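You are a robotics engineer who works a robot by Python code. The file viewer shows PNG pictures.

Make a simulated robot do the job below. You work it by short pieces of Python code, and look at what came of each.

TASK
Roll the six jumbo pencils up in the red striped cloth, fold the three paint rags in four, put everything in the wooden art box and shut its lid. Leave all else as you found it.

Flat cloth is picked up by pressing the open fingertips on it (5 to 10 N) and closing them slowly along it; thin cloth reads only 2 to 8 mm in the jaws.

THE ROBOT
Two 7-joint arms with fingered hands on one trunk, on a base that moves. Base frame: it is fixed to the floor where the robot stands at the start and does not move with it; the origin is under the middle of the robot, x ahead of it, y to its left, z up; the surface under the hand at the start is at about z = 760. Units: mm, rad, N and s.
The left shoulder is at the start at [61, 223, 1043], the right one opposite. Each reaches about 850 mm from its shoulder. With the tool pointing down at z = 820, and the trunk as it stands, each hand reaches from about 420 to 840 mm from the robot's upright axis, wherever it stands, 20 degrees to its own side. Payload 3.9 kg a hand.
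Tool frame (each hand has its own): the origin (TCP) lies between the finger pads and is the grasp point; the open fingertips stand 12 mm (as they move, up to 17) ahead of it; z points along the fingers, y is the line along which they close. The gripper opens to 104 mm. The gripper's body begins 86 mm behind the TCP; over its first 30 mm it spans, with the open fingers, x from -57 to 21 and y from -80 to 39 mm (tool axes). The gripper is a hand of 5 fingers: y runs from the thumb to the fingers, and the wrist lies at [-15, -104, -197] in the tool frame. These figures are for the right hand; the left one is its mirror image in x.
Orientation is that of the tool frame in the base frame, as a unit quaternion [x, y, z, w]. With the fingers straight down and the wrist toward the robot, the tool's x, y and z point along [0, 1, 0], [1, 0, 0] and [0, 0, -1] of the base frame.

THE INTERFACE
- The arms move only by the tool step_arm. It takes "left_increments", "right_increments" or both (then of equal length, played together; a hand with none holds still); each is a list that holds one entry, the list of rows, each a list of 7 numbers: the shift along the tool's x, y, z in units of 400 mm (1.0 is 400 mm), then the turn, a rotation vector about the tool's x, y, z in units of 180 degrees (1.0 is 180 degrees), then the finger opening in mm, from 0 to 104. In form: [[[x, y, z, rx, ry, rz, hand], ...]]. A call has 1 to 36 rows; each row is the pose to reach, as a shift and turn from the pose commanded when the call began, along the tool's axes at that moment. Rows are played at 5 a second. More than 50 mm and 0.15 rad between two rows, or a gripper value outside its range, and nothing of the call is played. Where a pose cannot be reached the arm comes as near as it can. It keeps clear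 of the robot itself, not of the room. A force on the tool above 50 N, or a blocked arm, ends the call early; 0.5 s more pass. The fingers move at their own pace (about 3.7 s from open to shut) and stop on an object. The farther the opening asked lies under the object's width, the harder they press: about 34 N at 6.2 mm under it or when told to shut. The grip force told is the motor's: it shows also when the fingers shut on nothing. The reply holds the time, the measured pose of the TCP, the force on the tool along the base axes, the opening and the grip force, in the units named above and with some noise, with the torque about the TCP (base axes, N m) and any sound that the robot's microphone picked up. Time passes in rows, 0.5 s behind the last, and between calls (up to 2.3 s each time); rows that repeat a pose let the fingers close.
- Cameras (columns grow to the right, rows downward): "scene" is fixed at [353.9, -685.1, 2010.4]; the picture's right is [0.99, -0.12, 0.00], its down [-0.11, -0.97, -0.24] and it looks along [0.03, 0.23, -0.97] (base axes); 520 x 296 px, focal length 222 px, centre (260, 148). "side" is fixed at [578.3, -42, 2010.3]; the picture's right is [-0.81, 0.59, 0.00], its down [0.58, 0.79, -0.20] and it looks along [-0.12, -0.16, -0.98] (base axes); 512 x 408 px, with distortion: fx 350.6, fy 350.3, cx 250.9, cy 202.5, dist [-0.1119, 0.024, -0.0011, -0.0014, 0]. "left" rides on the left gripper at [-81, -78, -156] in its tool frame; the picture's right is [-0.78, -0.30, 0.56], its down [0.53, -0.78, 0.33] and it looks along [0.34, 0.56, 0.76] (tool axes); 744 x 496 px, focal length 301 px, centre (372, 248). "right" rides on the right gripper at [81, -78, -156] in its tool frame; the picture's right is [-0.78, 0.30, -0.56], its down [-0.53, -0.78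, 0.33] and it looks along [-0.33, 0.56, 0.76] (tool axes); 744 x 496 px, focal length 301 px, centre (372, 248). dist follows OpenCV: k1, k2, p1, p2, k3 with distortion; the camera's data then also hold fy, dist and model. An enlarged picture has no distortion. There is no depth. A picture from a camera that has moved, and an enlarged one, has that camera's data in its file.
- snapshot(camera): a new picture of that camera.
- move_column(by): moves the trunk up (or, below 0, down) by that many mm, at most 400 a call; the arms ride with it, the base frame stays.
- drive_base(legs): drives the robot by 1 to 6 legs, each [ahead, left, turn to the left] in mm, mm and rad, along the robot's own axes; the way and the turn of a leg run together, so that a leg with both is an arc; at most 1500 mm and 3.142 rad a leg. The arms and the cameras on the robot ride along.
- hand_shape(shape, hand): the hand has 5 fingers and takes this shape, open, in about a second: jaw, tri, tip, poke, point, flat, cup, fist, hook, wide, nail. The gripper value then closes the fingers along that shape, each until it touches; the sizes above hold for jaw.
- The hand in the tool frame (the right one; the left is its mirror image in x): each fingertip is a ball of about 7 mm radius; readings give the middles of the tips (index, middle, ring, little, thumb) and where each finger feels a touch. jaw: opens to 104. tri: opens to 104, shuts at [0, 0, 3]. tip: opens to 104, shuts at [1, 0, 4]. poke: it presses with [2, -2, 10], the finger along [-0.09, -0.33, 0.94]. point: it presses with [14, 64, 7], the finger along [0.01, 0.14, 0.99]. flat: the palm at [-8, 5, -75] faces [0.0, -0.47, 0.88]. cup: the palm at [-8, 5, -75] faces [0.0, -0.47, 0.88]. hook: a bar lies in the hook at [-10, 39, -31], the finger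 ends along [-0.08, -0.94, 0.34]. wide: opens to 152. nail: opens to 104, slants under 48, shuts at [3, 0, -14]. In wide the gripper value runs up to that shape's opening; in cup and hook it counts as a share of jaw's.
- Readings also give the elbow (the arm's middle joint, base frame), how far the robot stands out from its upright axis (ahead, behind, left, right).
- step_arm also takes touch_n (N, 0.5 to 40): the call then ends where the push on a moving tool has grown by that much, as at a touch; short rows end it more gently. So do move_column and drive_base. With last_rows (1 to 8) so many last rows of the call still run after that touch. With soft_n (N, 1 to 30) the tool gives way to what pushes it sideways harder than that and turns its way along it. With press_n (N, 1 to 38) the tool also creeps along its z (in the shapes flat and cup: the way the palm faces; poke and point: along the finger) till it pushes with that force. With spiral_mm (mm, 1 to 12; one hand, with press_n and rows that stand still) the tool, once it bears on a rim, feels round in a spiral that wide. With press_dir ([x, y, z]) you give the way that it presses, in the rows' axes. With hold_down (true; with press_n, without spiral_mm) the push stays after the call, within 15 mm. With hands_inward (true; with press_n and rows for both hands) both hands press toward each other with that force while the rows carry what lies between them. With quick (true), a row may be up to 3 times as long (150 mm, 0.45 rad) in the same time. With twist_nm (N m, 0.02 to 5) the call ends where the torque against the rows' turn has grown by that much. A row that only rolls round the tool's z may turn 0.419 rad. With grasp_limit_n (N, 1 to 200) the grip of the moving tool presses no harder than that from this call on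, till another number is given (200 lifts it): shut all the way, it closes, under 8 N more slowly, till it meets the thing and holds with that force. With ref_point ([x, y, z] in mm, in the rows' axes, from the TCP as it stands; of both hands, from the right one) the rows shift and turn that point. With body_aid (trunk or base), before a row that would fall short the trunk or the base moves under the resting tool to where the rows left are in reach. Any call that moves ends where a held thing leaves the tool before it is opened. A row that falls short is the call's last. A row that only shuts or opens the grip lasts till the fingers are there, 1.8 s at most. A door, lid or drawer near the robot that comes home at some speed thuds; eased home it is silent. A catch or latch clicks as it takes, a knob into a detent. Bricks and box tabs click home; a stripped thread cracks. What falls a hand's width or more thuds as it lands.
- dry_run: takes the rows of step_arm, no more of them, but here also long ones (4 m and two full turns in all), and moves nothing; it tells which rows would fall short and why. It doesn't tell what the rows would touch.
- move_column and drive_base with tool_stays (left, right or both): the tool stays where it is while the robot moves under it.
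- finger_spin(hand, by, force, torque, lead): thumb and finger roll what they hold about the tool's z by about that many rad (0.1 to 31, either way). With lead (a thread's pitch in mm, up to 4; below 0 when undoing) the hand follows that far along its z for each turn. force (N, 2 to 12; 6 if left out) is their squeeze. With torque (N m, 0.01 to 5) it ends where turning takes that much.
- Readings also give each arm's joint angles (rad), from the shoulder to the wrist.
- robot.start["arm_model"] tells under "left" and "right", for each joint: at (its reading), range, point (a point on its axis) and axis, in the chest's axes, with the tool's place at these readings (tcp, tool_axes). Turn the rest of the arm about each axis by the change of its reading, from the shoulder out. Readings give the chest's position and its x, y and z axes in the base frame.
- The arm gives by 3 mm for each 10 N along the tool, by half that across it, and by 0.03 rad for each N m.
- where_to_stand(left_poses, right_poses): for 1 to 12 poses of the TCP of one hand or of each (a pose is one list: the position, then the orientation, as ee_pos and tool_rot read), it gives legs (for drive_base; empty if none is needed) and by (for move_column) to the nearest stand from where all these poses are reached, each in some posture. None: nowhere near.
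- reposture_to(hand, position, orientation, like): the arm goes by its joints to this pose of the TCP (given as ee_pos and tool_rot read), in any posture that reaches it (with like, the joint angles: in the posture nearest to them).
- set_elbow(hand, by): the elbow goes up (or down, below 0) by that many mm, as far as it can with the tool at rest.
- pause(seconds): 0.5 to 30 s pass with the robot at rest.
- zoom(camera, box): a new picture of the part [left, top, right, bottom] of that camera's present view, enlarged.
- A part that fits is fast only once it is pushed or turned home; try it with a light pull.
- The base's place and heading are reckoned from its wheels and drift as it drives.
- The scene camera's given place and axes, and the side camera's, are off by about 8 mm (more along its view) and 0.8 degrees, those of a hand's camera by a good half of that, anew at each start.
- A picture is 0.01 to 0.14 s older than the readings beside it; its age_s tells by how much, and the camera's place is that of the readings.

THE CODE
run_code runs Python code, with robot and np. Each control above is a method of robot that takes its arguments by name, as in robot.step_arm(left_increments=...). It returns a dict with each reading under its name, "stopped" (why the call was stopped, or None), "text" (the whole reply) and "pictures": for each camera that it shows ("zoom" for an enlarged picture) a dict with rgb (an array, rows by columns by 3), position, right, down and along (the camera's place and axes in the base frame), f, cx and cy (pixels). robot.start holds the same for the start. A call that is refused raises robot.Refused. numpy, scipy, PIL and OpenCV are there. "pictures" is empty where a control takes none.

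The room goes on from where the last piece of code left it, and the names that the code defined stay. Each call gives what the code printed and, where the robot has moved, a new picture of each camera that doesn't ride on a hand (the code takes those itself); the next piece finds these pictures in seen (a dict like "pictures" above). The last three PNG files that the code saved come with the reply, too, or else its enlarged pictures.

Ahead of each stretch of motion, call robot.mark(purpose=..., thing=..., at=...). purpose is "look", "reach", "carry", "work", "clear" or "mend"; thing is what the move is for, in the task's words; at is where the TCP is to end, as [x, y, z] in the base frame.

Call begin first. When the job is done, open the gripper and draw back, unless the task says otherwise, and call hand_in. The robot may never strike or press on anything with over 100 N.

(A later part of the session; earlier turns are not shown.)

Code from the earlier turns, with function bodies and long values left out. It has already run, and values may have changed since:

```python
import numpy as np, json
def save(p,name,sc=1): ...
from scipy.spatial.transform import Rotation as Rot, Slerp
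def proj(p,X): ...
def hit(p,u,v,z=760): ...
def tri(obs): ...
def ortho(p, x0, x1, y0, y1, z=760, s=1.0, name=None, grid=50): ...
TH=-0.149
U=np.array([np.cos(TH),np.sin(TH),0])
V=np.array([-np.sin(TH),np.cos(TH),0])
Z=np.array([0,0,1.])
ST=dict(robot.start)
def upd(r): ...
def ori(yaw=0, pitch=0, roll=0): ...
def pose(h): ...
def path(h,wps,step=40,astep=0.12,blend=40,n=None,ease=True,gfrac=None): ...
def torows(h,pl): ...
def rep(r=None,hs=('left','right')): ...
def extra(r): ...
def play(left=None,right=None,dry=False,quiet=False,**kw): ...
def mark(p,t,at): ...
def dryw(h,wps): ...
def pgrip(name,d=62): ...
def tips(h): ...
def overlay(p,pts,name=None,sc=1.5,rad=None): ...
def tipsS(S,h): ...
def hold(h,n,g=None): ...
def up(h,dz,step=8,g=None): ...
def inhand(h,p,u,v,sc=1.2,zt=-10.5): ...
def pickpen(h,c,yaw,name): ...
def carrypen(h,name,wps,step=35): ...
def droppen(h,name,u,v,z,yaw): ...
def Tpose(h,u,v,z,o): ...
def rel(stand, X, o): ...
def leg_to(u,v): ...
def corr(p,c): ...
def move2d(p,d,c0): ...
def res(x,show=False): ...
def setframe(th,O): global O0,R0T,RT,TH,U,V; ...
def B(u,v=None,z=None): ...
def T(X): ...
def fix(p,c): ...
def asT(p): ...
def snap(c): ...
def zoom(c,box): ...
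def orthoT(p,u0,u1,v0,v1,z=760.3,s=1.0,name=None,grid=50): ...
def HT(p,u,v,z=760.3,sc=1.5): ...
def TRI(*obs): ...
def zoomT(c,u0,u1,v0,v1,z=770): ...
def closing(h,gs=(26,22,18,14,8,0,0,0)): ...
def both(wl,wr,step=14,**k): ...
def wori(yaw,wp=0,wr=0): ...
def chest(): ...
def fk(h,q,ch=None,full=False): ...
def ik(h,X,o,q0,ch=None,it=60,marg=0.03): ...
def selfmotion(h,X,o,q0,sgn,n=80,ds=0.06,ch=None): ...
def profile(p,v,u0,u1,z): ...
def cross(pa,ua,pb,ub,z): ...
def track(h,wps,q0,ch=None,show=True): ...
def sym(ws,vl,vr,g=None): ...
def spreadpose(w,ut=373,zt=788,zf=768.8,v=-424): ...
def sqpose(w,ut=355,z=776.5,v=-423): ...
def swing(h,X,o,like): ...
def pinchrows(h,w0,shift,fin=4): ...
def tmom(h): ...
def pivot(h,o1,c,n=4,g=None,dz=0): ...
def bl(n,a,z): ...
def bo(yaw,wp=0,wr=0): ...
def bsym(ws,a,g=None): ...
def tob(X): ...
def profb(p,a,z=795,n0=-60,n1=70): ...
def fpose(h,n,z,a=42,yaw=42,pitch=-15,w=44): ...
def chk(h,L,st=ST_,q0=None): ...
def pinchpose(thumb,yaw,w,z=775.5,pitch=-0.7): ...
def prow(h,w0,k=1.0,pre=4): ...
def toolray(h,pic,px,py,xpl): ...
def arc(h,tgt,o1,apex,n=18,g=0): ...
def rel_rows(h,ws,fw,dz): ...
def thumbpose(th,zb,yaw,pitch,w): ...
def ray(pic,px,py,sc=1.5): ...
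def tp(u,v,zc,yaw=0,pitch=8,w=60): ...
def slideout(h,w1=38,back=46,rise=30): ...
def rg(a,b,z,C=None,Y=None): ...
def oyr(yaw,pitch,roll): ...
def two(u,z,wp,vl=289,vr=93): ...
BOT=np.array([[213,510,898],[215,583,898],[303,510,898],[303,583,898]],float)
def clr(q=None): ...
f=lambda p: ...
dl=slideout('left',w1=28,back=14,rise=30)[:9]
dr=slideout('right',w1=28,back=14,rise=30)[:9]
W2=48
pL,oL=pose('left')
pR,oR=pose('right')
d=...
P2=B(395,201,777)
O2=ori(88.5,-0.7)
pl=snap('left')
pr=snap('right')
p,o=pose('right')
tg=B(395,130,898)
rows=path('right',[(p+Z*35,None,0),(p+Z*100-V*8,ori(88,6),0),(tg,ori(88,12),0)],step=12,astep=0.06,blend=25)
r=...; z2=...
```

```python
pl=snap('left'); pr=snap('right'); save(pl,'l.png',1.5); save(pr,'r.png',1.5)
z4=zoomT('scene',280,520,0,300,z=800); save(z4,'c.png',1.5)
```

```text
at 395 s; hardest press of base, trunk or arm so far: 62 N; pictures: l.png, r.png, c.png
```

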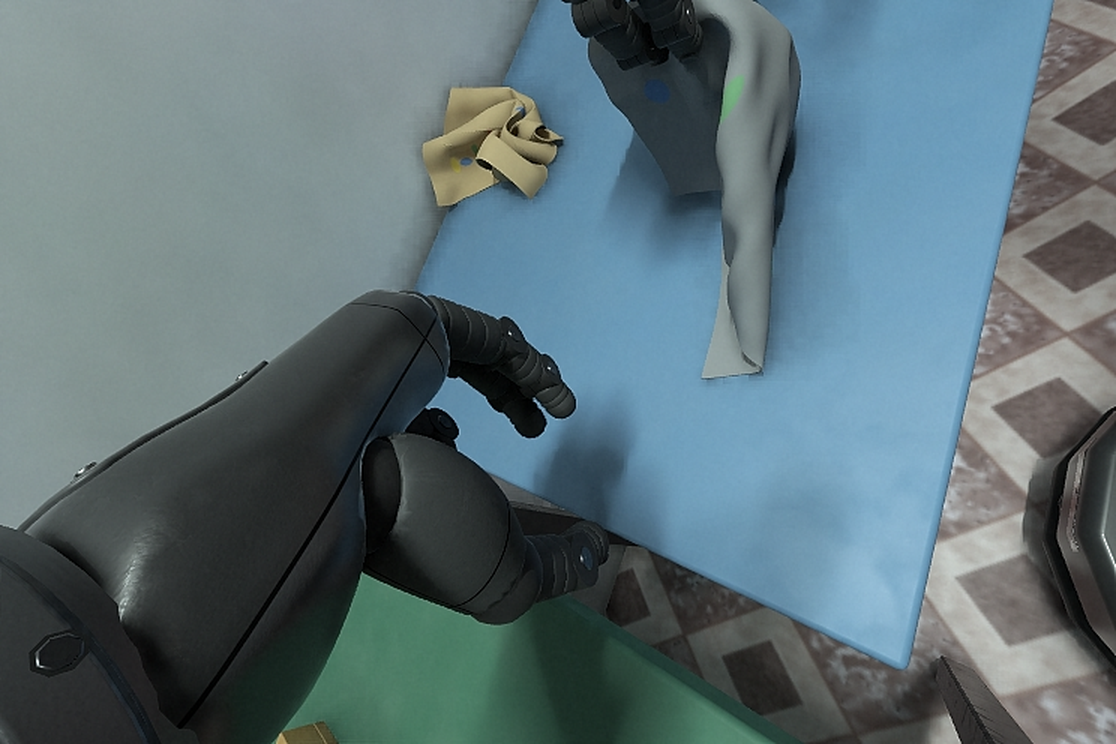

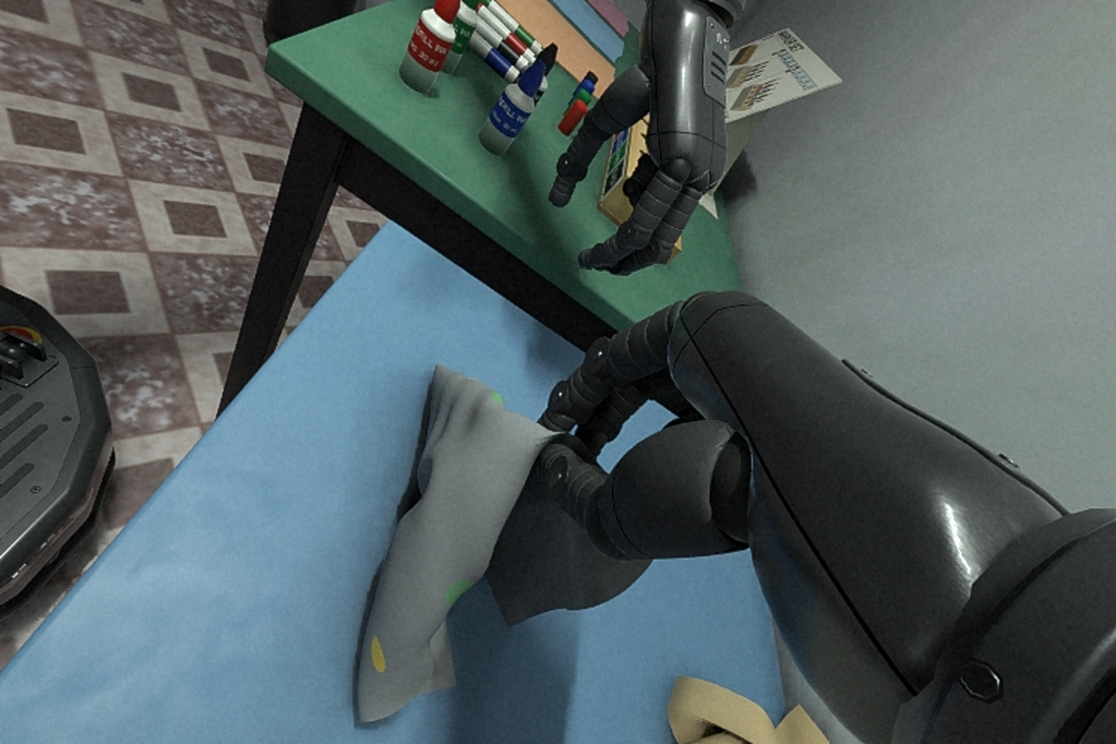

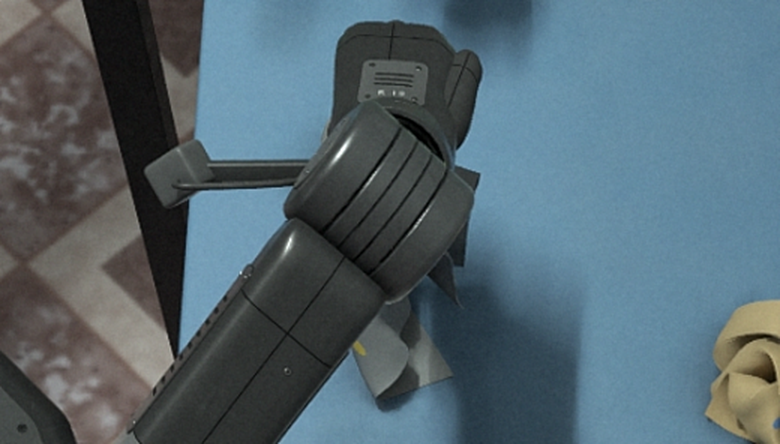

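```python
p,o=pose('right')
tg=B(410,135,1055)
mark('mend','grey paint rag',tg)
rows=path('right',[(tg,ori(88,12),0)],step=18)
r=play(right=rows,dry=True)
if 'every row' in r['text']:
    r=play(right=rows,quiet=True)
    r=upd(robot.drive_base(legs=[leg_to(-136,60)])); extra(r); rep(r); print(T([*ST['robot x, y, heading'][:2],0]),ST['robot x, y, heading'],TH,clr())
    pl=snap('left'); pr=snap('right'); save(pl,'l.png',1.5); save(pr,'r.png',1.5)
    z3=zoomT('side',300,520,-90,180,z=900); save(z3,'c.png',1.5)
```

```text
DRY every row is in reach
right fingertips at the last pose, as now bent (base frame): [[418.0, 97.0, 1054.0], [434.0, 91.0, 1054.0], [445.0, 61.0, 1117.0], [456.0, 57.0, 1122.0], [421.0, 83.0, 1054.0]]
  | hardest press of base, trunk or arm so far: 62 N / stops so far: 1
left T [383.4 225.4 880.3] F [ 0.2  0.1 -0.2] w 42.4 gf 0.0 q [2.1, 0.95, -1.91, 1.9, 1.65, -0.82, 0.16]
right T [ 407.7   24.5 1054.7] F [ 0.3 -1.4 -0.1] w 8.8 gf 15.6 q [1.75, 0.42, -0.92, 1.29, 1.89, -1.49, -0.58]
[-140.7   60.2    0. ] [-131.5, 88.7, -0.145] -0.14491144611870038 160
at 401 s; hardest press of base, trunk or arm so far: 62 N; pictures: scene, side, l.png, r.png, c.png
```

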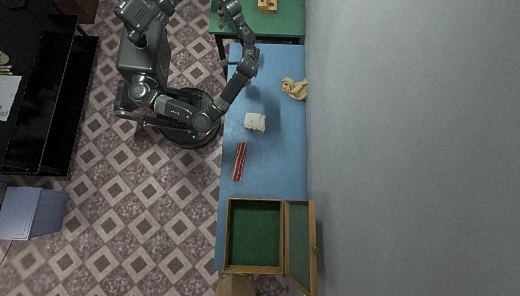

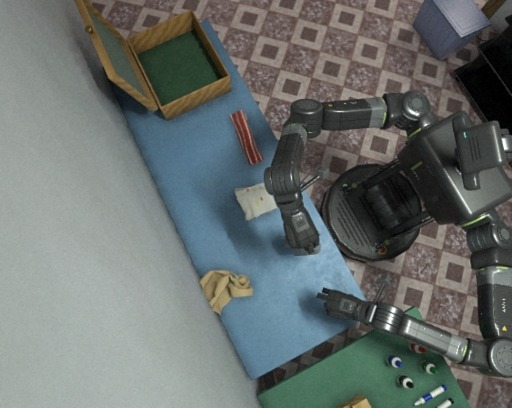

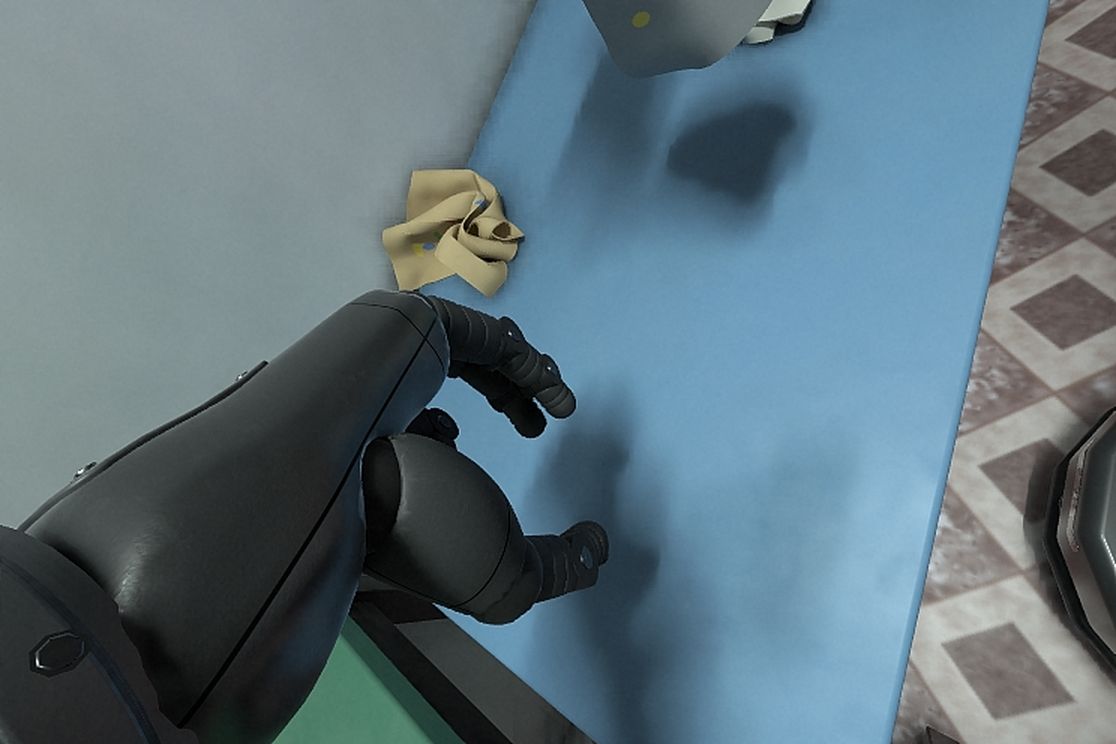

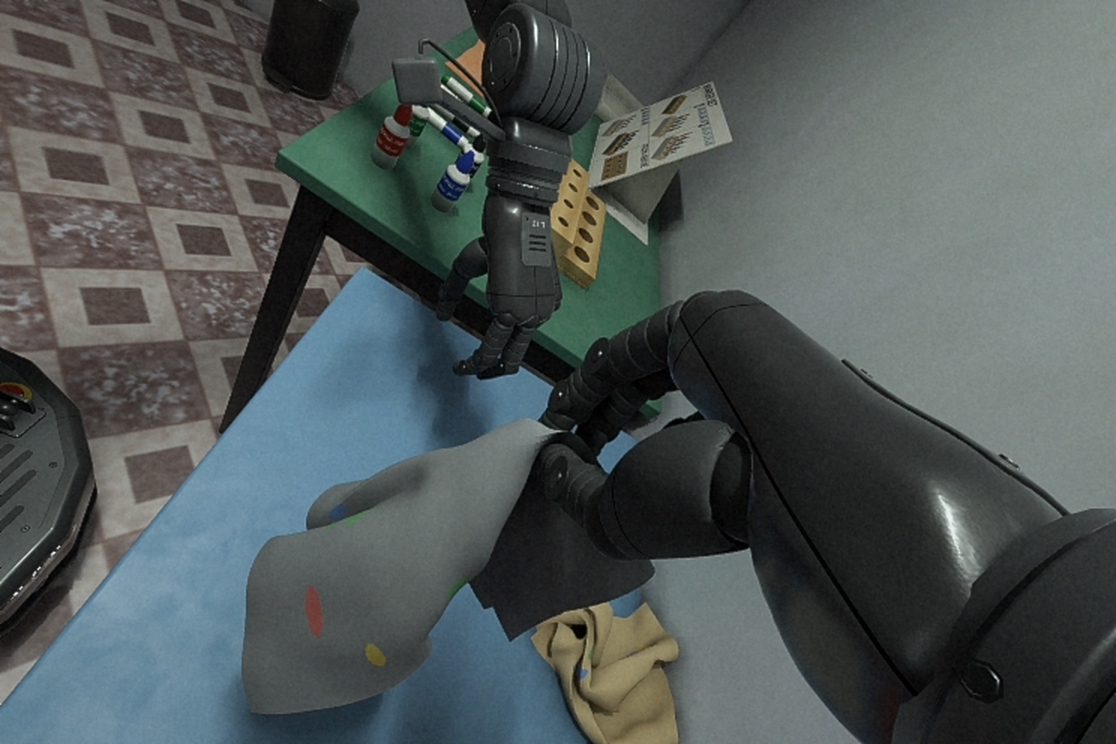

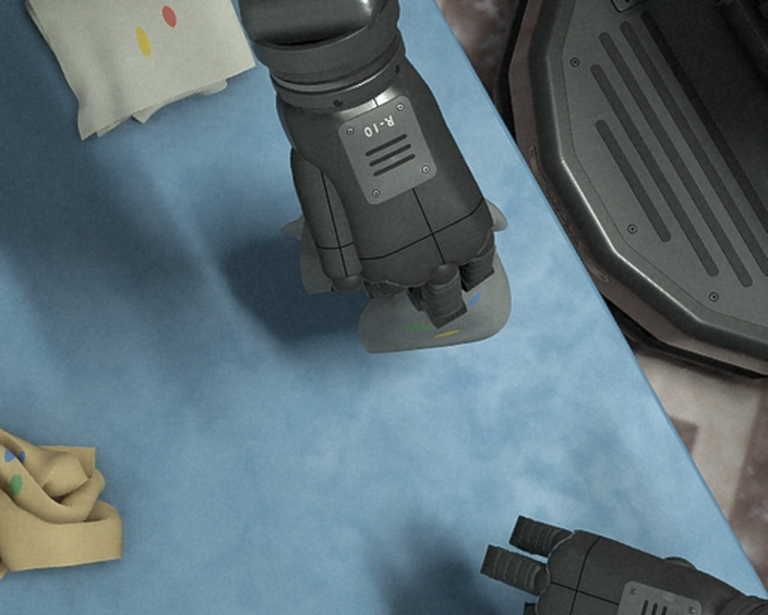

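```python
X=B(400,175,880); oo=ori(0,0,-62)
track('left',[(B(390,200,880),Slerp([0,1],Rot.concatenate([pose('left')[1],oo]))(0.5)),(X,oo),(B(400,50,850),oo)],ST['left_joint angles'])
rows=path('left',[(X,oo,50)],step=15,astep=0.12)
mark('mend','grey paint rag',X)
r=play(left=rows,dry=True)
if 'every row' in r['text']:
    r=play(left=rows); print(T(ST['left_elbow']),clr())
    pl=snap('left'); pr=snap('right'); save(pl,'l.png',1.5); save(pr,'r.png',1.5)
```

```text
left [1.72, 1.06, -1.58, 1.88, 1.71, -0.65, 0.49] err 0 0.0 elbow [ 100.7  559.2 1037.5] wrist [ 322.2  352.5 1029. ]
   left [1.46, 1.11, -1.48, 1.95, 1.46, -0.27, 1.18] err 0 0.0 elbow [ 81.3 567.1 997.3] wrist [295.6 356.2 959.3]
   left [1.17, 0.75, -1.21, 1.93, 0.73, -0.53, 1.72] err 0 0.0 elbow [139.8 490.5 909. ] wrist [295.6 231.3 929.3]
DRY every row is in reach
left fingertips at the last pose, as now bent (base frame): [[448.0, 113.0, 886.0], [449.0, 122.0, 870.0], [422.0, 186.0, 884.0], [423.0, 197.0, 877.0], [391.0, 127.0, 878.0]]
  | left joints allow a turn about the tool's z of: [0.0, -0.175] / hardest press of base, trunk or arm so far: 62 N / stops so far: 1
left T [400.1 175.8 879.2] F [-1.7 -1.   0.8] w 49.1 gf 0.1 q [1.99, 1.05, -2.15, 1.95, 1.78, 0.0, 1.02]
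[  97.5  557.1 1075. ] 79
at 405 s; hardest press of base, trunk or arm so far: 62 N; pictures: scene, side, l.png, r.png
```

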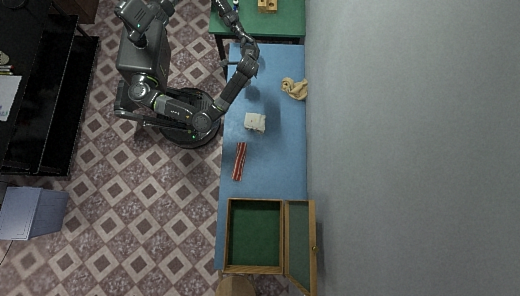

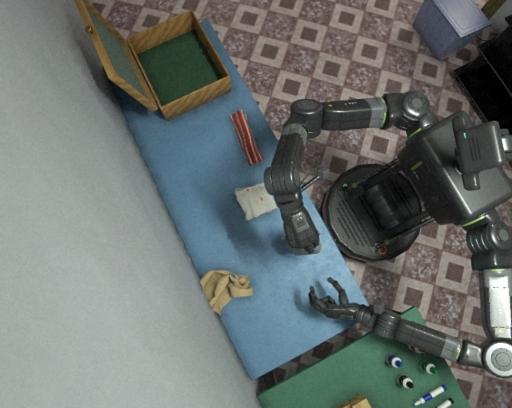

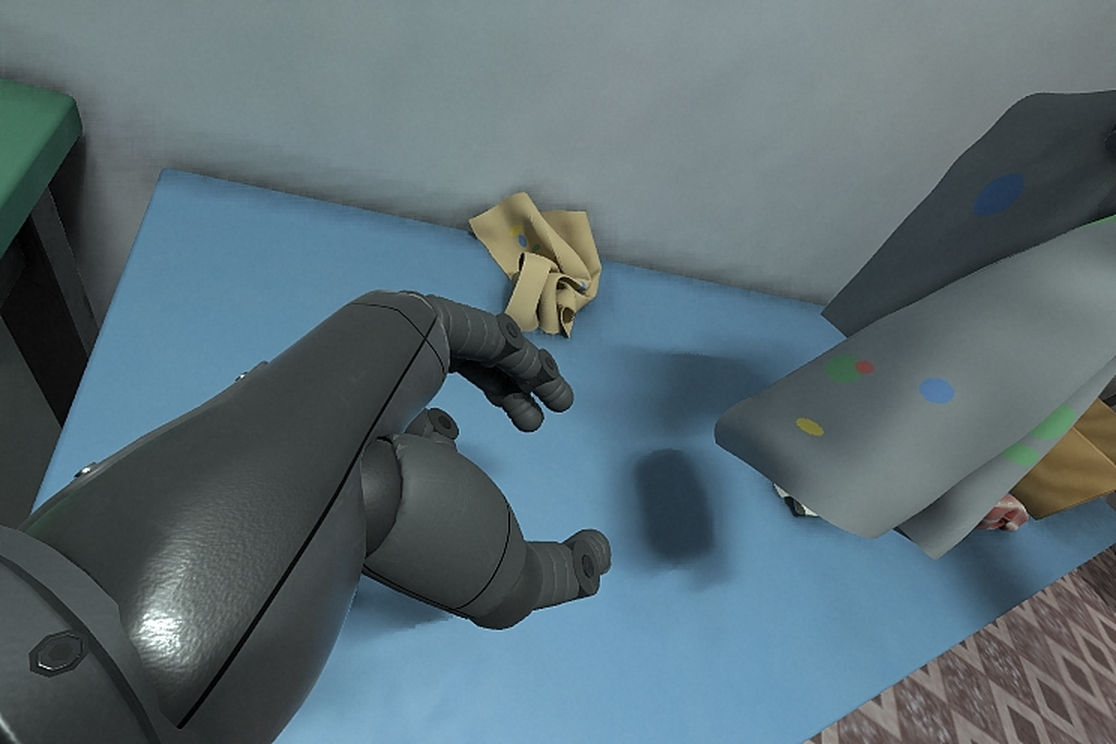

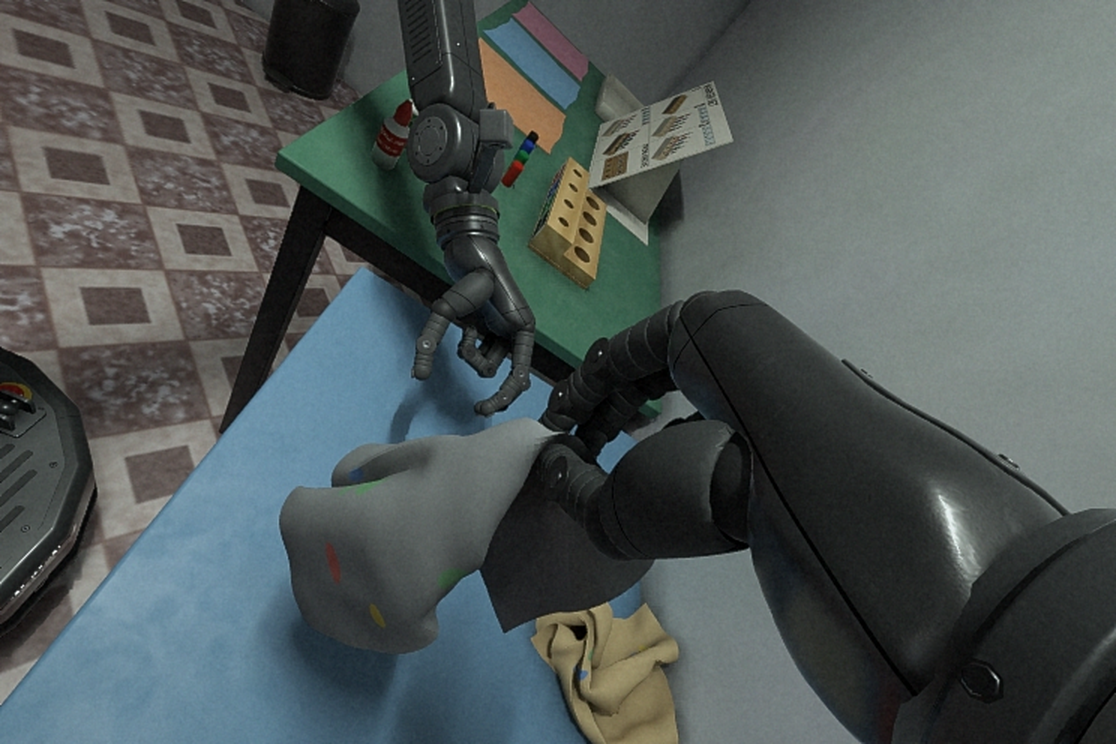

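```python
tg=B(345,25,1045); oo=ori(135,8)
track('right',[(tg,oo)],ST['right_joint angles'])
rows=path('right',[(tg,oo,0)],step=10,astep=0.07)
mark('mend','grey paint rag',tg)
r=play(right=rows,dry=True)
if 'every row' in r['text']:
    r=play(right=rows)
    upd(robot.pause(seconds=1.5))
    pl=snap('left'); pr=snap('right'); save(pl,'l.png',1.5); save(pr,'r.png',1.5)
    z3=zoomT('side',240,460,-70,160,z=900); save(z3,'c.png',1.5)
```

```text
right [2.0, 0.31, -1.4, 1.05, 2.48, -1.81, -1.34] err 0 0.0 elbow [ 230.5 -243.  1126.3] wrist [ 448.2  -57.  1225.8]
DRY every row is in reach
right fingertips at the last pose, as now bent (base frame): [[330.0, -12.0, 1043.0], [345.0, -4.0, 1043.0], [372.0, -13.0, 1108.0], [382.0, -7.0, 1113.0], [342.0, -19.0, 1045.0]]
  | right joints allow a turn about the tool's z of: [4.189, -0.349] / hardest press of base, trunk or arm so far: 62 N / stops so far: 1
right T [ 344.7   25.2 1044.9] F [-0.2 -0.8 -0.4] w 8.8 gf 14.8 q [1.84, 0.25, -1.05, 1.05, 2.22, -1.93, -1.2]
at 410 s; hardest press of base, trunk or arm so far: 62 N; pictures: scene, side, l.png, r.png, c.png
```

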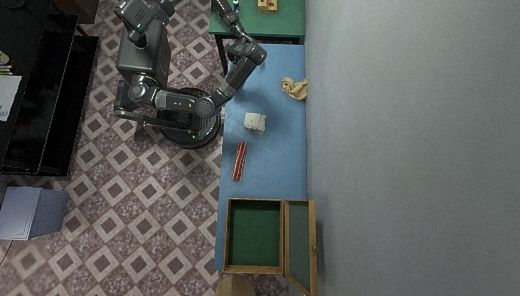

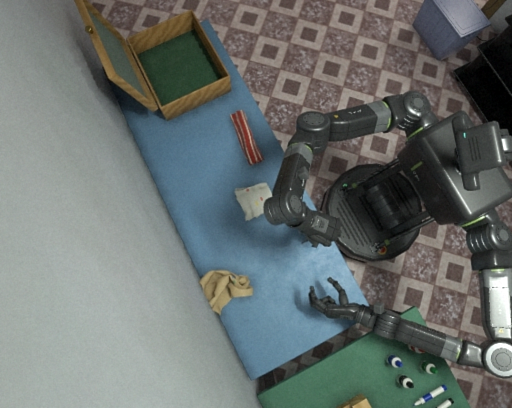

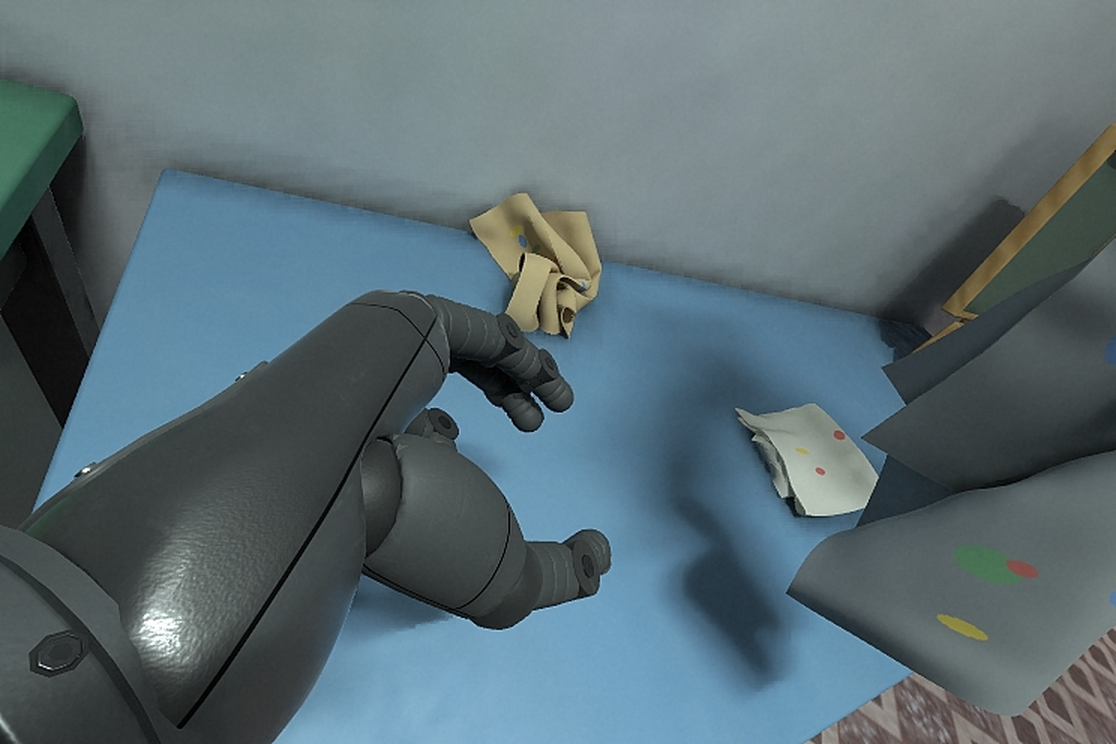

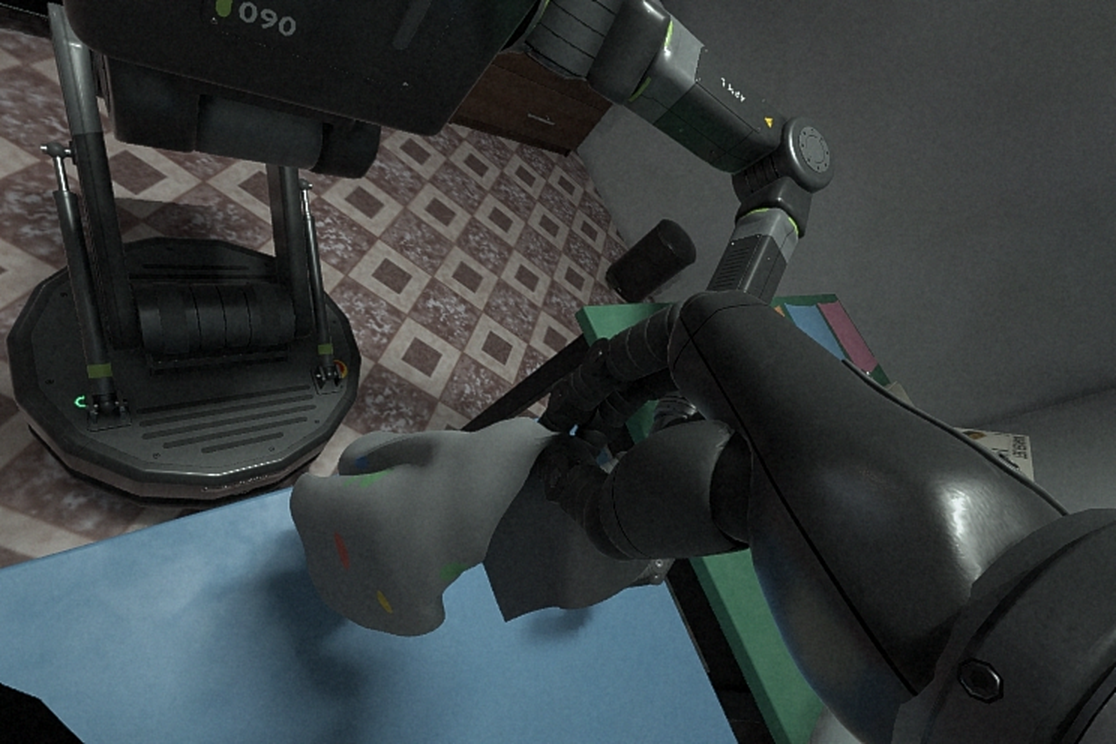

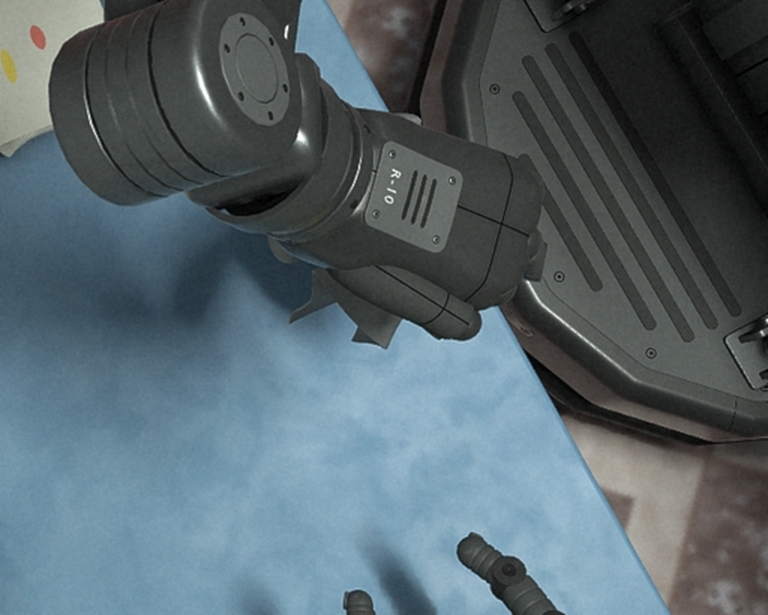

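```python
print('FR',TRI((pl,882,367,1.5),(z3,290,322,1.5)),TRI((pl,882,367,1.5),(pr,505,621,1.5)))
print('FL',TRI((pl,862,439,1.5),(z3,352,342,1.5)),TRI((pl,862,439,1.5),(z3,386,348,1.5)))
print('NL',TRI((pl,787,592,1.5),(z3,386,348,1.5)))
z1=zoom('left',[480,200,744,496]); save(z1,'a.png',1.5)
z4=zoomT('side',290,440,0,130,z=900); save(z4,'b.png',1.5)
z5=zoomT('scene',240,460,-70,160,z=900); save(z5,'c.png',1.5)
```

```text
FR (array([403.5,  34.1, 948.7]), [0.3110868034835466, 0.3110868034835197]) (array([403.7,  30.9, 947.7]), [0.5026538270236932, 0.5026538270237129])
FL (array([377.8,  56.3, 930.1]), [1.0914808824256983, 1.0914808824257007]) (array([370.5,  67.7, 936.4]), [3.672706281623272, 3.6727062816233023])
NL (array([343.8,  66.9, 861.6]), [8.379347396158735, 8.379347396158717])
at 410 s; hardest press of base, trunk or arm so far: 62 N; pictures: a.png, b.png, c.png
```

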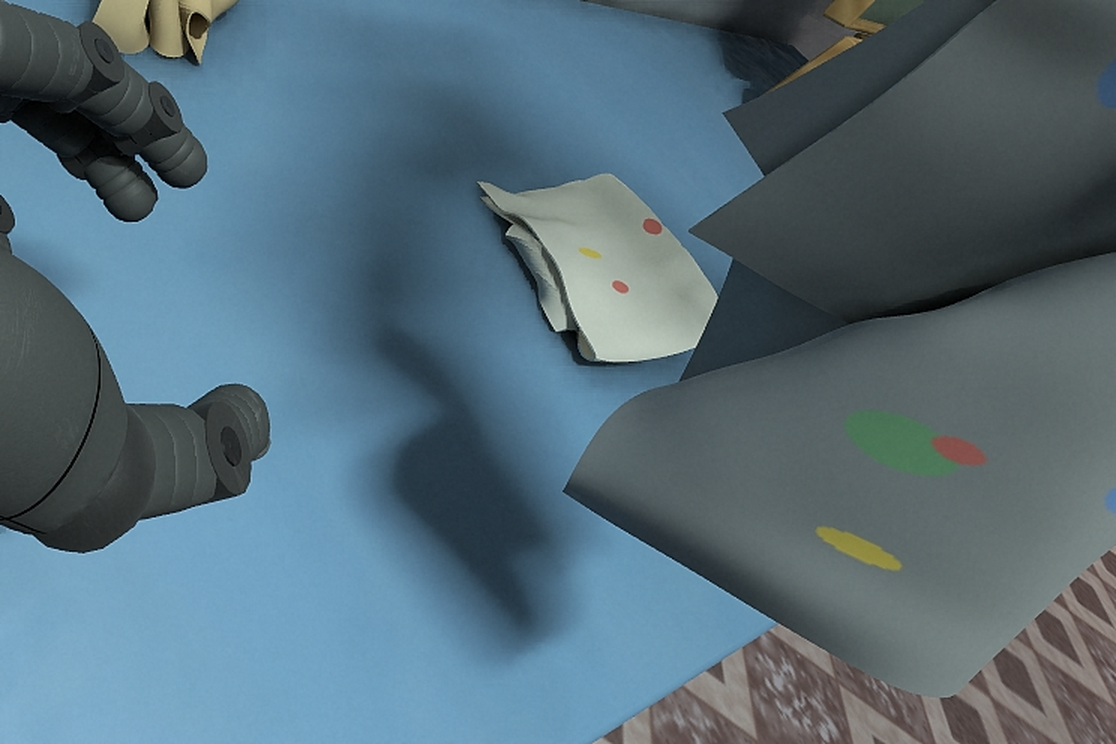

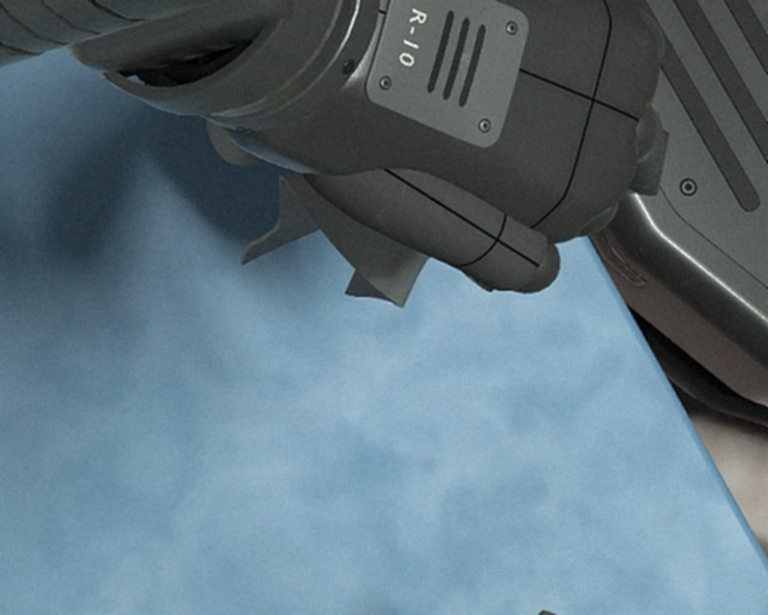

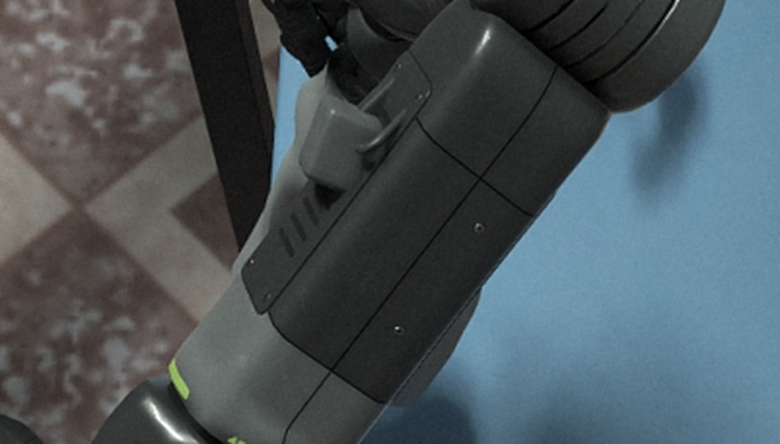

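```python
oo=oyr(-32,0,-82); zt=oo.apply([0,0,1]); G1=B(368,47,947); pre=G1-zt*55
print(T(pre))
qs=track('left',[(pre,oo),(G1,oo)],ST['left_joint angles']); print([clr(q) for q in qs])
rows=path('left',[(pre,oo,34)],step=14,astep=0.09)
mark('mend','grey paint rag',G1)
r=play(left=rows,dry=True)
if 'every row' in r['text']:
    r=play(left=rows); print(T(ST['left_elbow']),clr())
    pl=snap('left'); pr=snap('right'); save(pl,'l.png',1.5)
    z4=zoomT('side',290,440,0,130,z=900); save(z4,'b.png',1.5)
```

```text
[396.9  93.2 954.7]
   left [1.13, 0.61, -0.79, 1.47, 2.23, -0.98, 0.35] err 0 0.0 elbow [157.  459.6 891.2] wrist [412.9 315.9 967.2]
   left [1.04, 0.54, -0.75, 1.6, 2.06, -0.9, 0.48] err 0 0.0 elbow [152.3 441.6 866.2] wrist [384.  269.8 959.5]
[16, 37]
DRY every row is in reach
left fingertips at the last pose, as now bent (base frame): [[427.0, 19.0, 964.0], [428.0, 22.0, 946.0], [437.0, 92.0, 938.0], [442.0, 99.0, 928.0], [379.0, 62.0, 955.0]]
  | left joints allow a turn about the tool's z of: [1.571, -2.094] / hardest press of base, trunk or arm so far: 62 N / stops so far: 1
left T [397.6  93.1 954.8] F [-0.3 -1.1  0. ] w 33.8 gf 0.0 q [1.28, 0.71, -1.06, 1.47, 2.5, -0.86, 0.2]
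[158.1 481.1 935. ] 8
at 413 s; hardest press of base, trunk or arm so far: 62 N; pictures: scene, side, l.png, b.png
```

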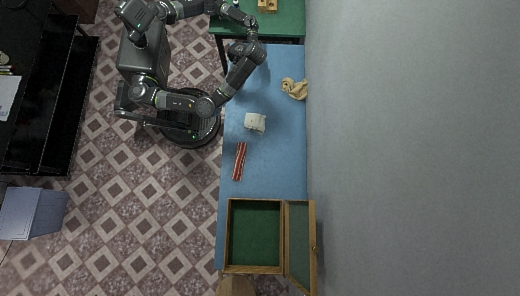

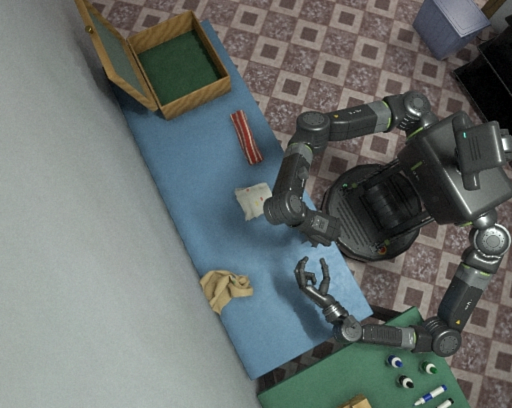

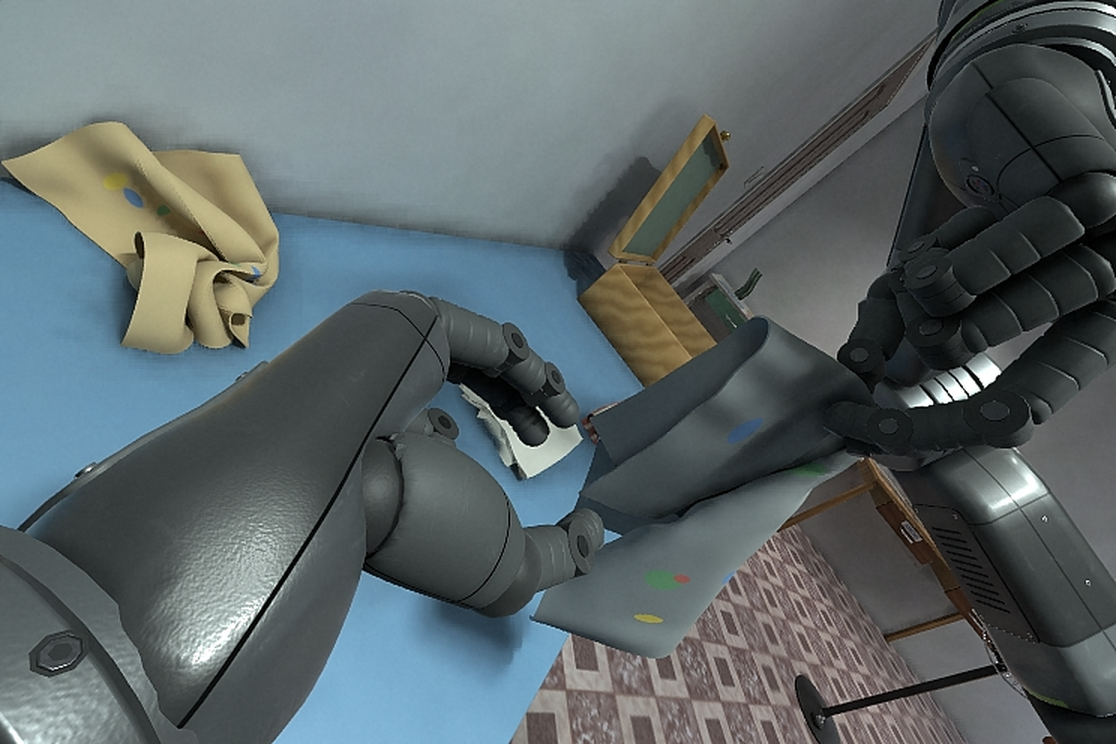

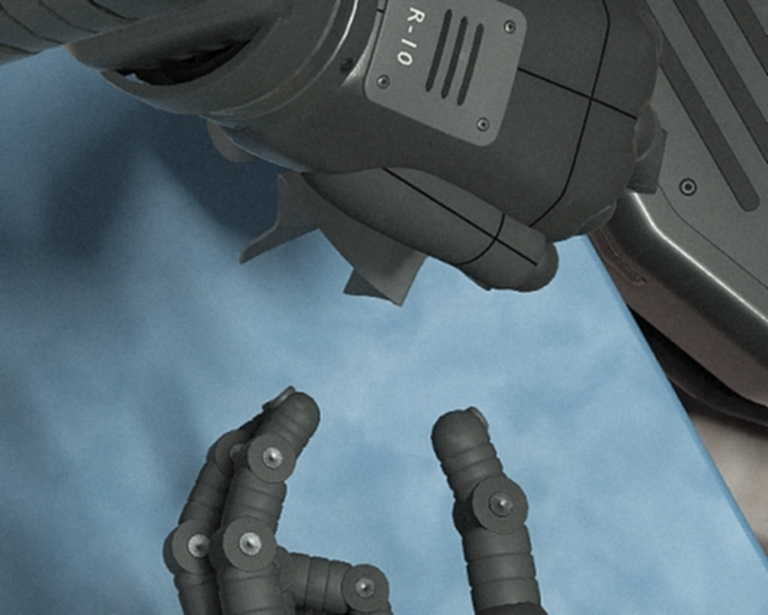

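```python
z1=zoom('side',[350,290,500,408]); save(z1,'a.png',1.5)
print('FL',TRI((pl,580,495,1.5),(z4,345,293,1.5)))
dFL=B(TRI((pl,580,495,1.5),(z4,345,293,1.5))[0])-pose('left')[0]
mark('mend','grey paint rag',pose('left')[0]-V*70)
r=upd(robot.drive_base(legs=[leg_to(-140,-10)])); extra(r); rep(r); print(T([*ST['robot x, y, heading'][:2],0]),clr())
upd(robot.pause(seconds=1.0))
pl=snap('left'); save(pl,'l.png',1.5)
z4=zoomT('side',290,440,-70,60,z=900); save(z4,'b.png',1.5)
```

```text
FL (array([378.4,  55.9, 931.5]), [0.6024502062141689, 0.6024502062142256])
  | hardest press of base, trunk or arm so far: 62 N / stops so far: 1
left T [398.2  19.8 955. ] F [ 0.  -1.   0.2] w 33.8 gf 0.0 q [1.28, 0.71, -1.06, 1.47, 2.5, -0.86, 0.2]
right T [ 345.8  -48.6 1044.8] F [ 0.  -0.8 -0.5] w 8.8 gf 14.8 q [1.84, 0.25, -1.05, 1.05, 2.22, -1.93, -1.2]
[-135.5  -17.4    0. ] 57
at 416 s; hardest press of base, trunk or arm so far: 62 N; pictures: scene, side, a.png, l.png, b.png
```

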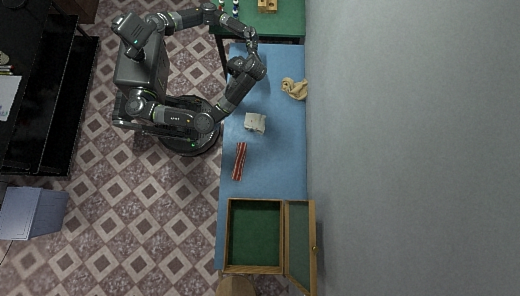

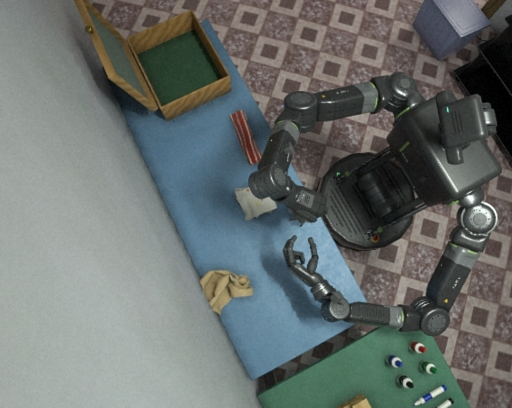

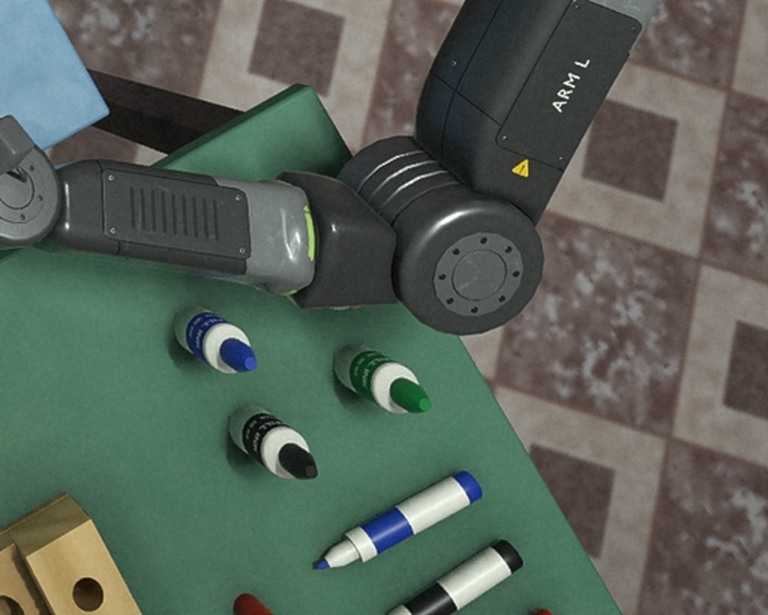

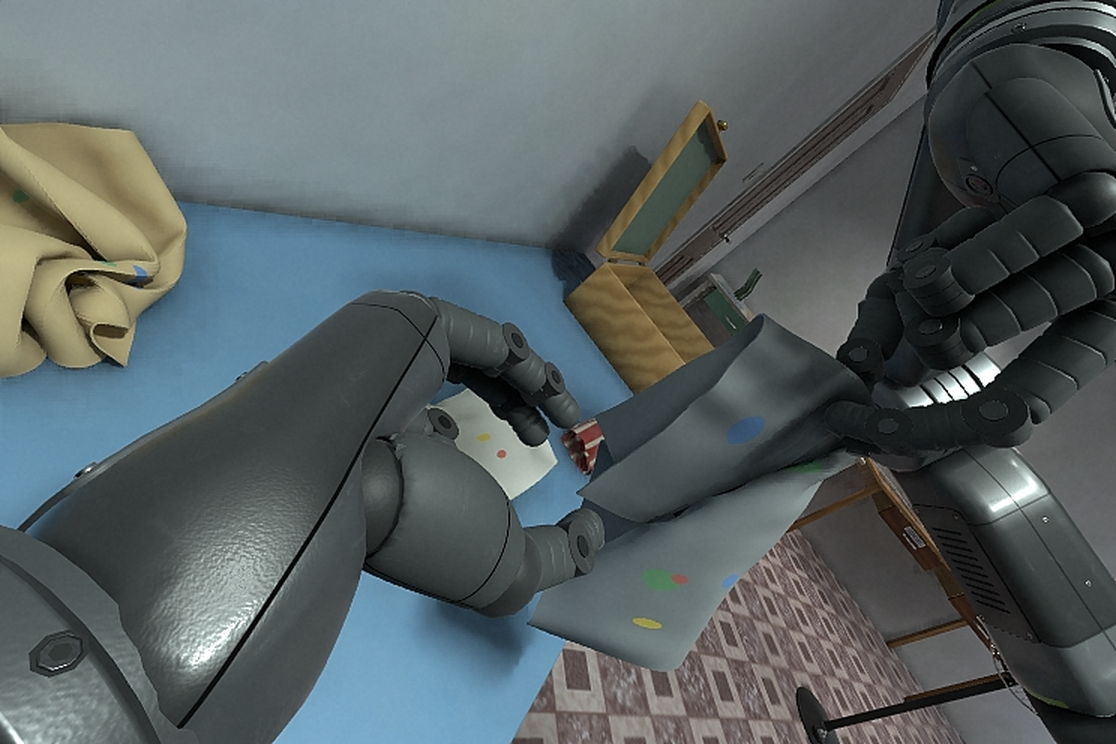

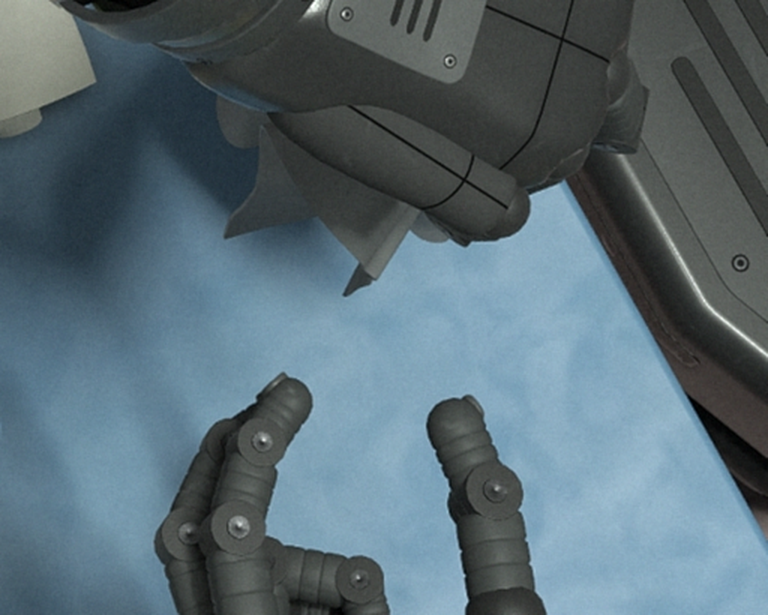

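```python
def clr(q=None):
    pts=T(fk('left',ST['left_joint angles'] if q is None else q,full=True)[2]); best=1e9
    for a,b,rad in[(2,3,60),(3,5,56),(5,6,50)]:
        for t in np.linspace(0,1,21):
            X=pts[a]+t*(pts[b]-pts[a])
            for Bt in BOT: best=min(best,np.linalg.norm(X-np.array([Bt[0],Bt[1],min(Bt[2],X[2])]))-rad)
            best=min(best,np.linalg.norm([max(0,138-X[0]),max(0,406-X[1]),max(0,X[2]-800)])-rad)
    return round(best)
def follow(h,rows):
    q=np.array(ST[h+'_joint angles']); out=[]
    for X,o,g in rows: q=ik(h,X,o,q)[0]; out.append(q.copy())
    return out
c=TRI((pl,578,493,1.5),(z4,343,296,1.5)); print(c,clr()); c=c[0]
p,oo=pose('left'); G1=B(c[0]-9,c[1]-12,c[2]+16)
rows=path('left',[(G1,oo,30)],step=12)
print([clr(q) for q in follow('left',rows)])
mark('mend','grey paint rag',G1)
r=play(left=rows+[(G1,oo,w) for w in (24,18,12,6,0,0,0)],grasp_limit_n=15); print(clr(),ST['left_fingertips'])
pl=snap('left'); save(pl,'l.png',1.5)
z1=zoom('left',[300,230,500,380]); save(z1,'a.png',1.5)
z4=zoomT('side',290,440,-70,60,z=900); save(z4,'b.png',1.5)
```

```text
(array([380.6, -12.2, 933.7]), [0.2673344705521492, 0.2673344705520815]) 56
[57, 58, 58, 59, 60, 60]
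  | left joints allow a turn about the tool's z of: [1.745, -2.269] / hardest press of base, trunk or arm so far: 62 N / stops so far: 1
left T [371.7 -24.  949.6] F [-0.2 -0.8  0. ] w 8.0 gf 14.9 q [1.26, 0.68, -1.1, 1.6, 2.42, -0.72, 0.27]
60 [[-9.4, 10.2, 2.9], [8.2, 7.5, 2.3], [25.1, -5.3, -64.7], [37.4, -6.4, -70.3], [-2.1, -4.4, -0.4]]
at 421 s; hardest press of base, trunk or arm so far: 62 N; pictures: scene, side, l.png, a.png, b.png
```

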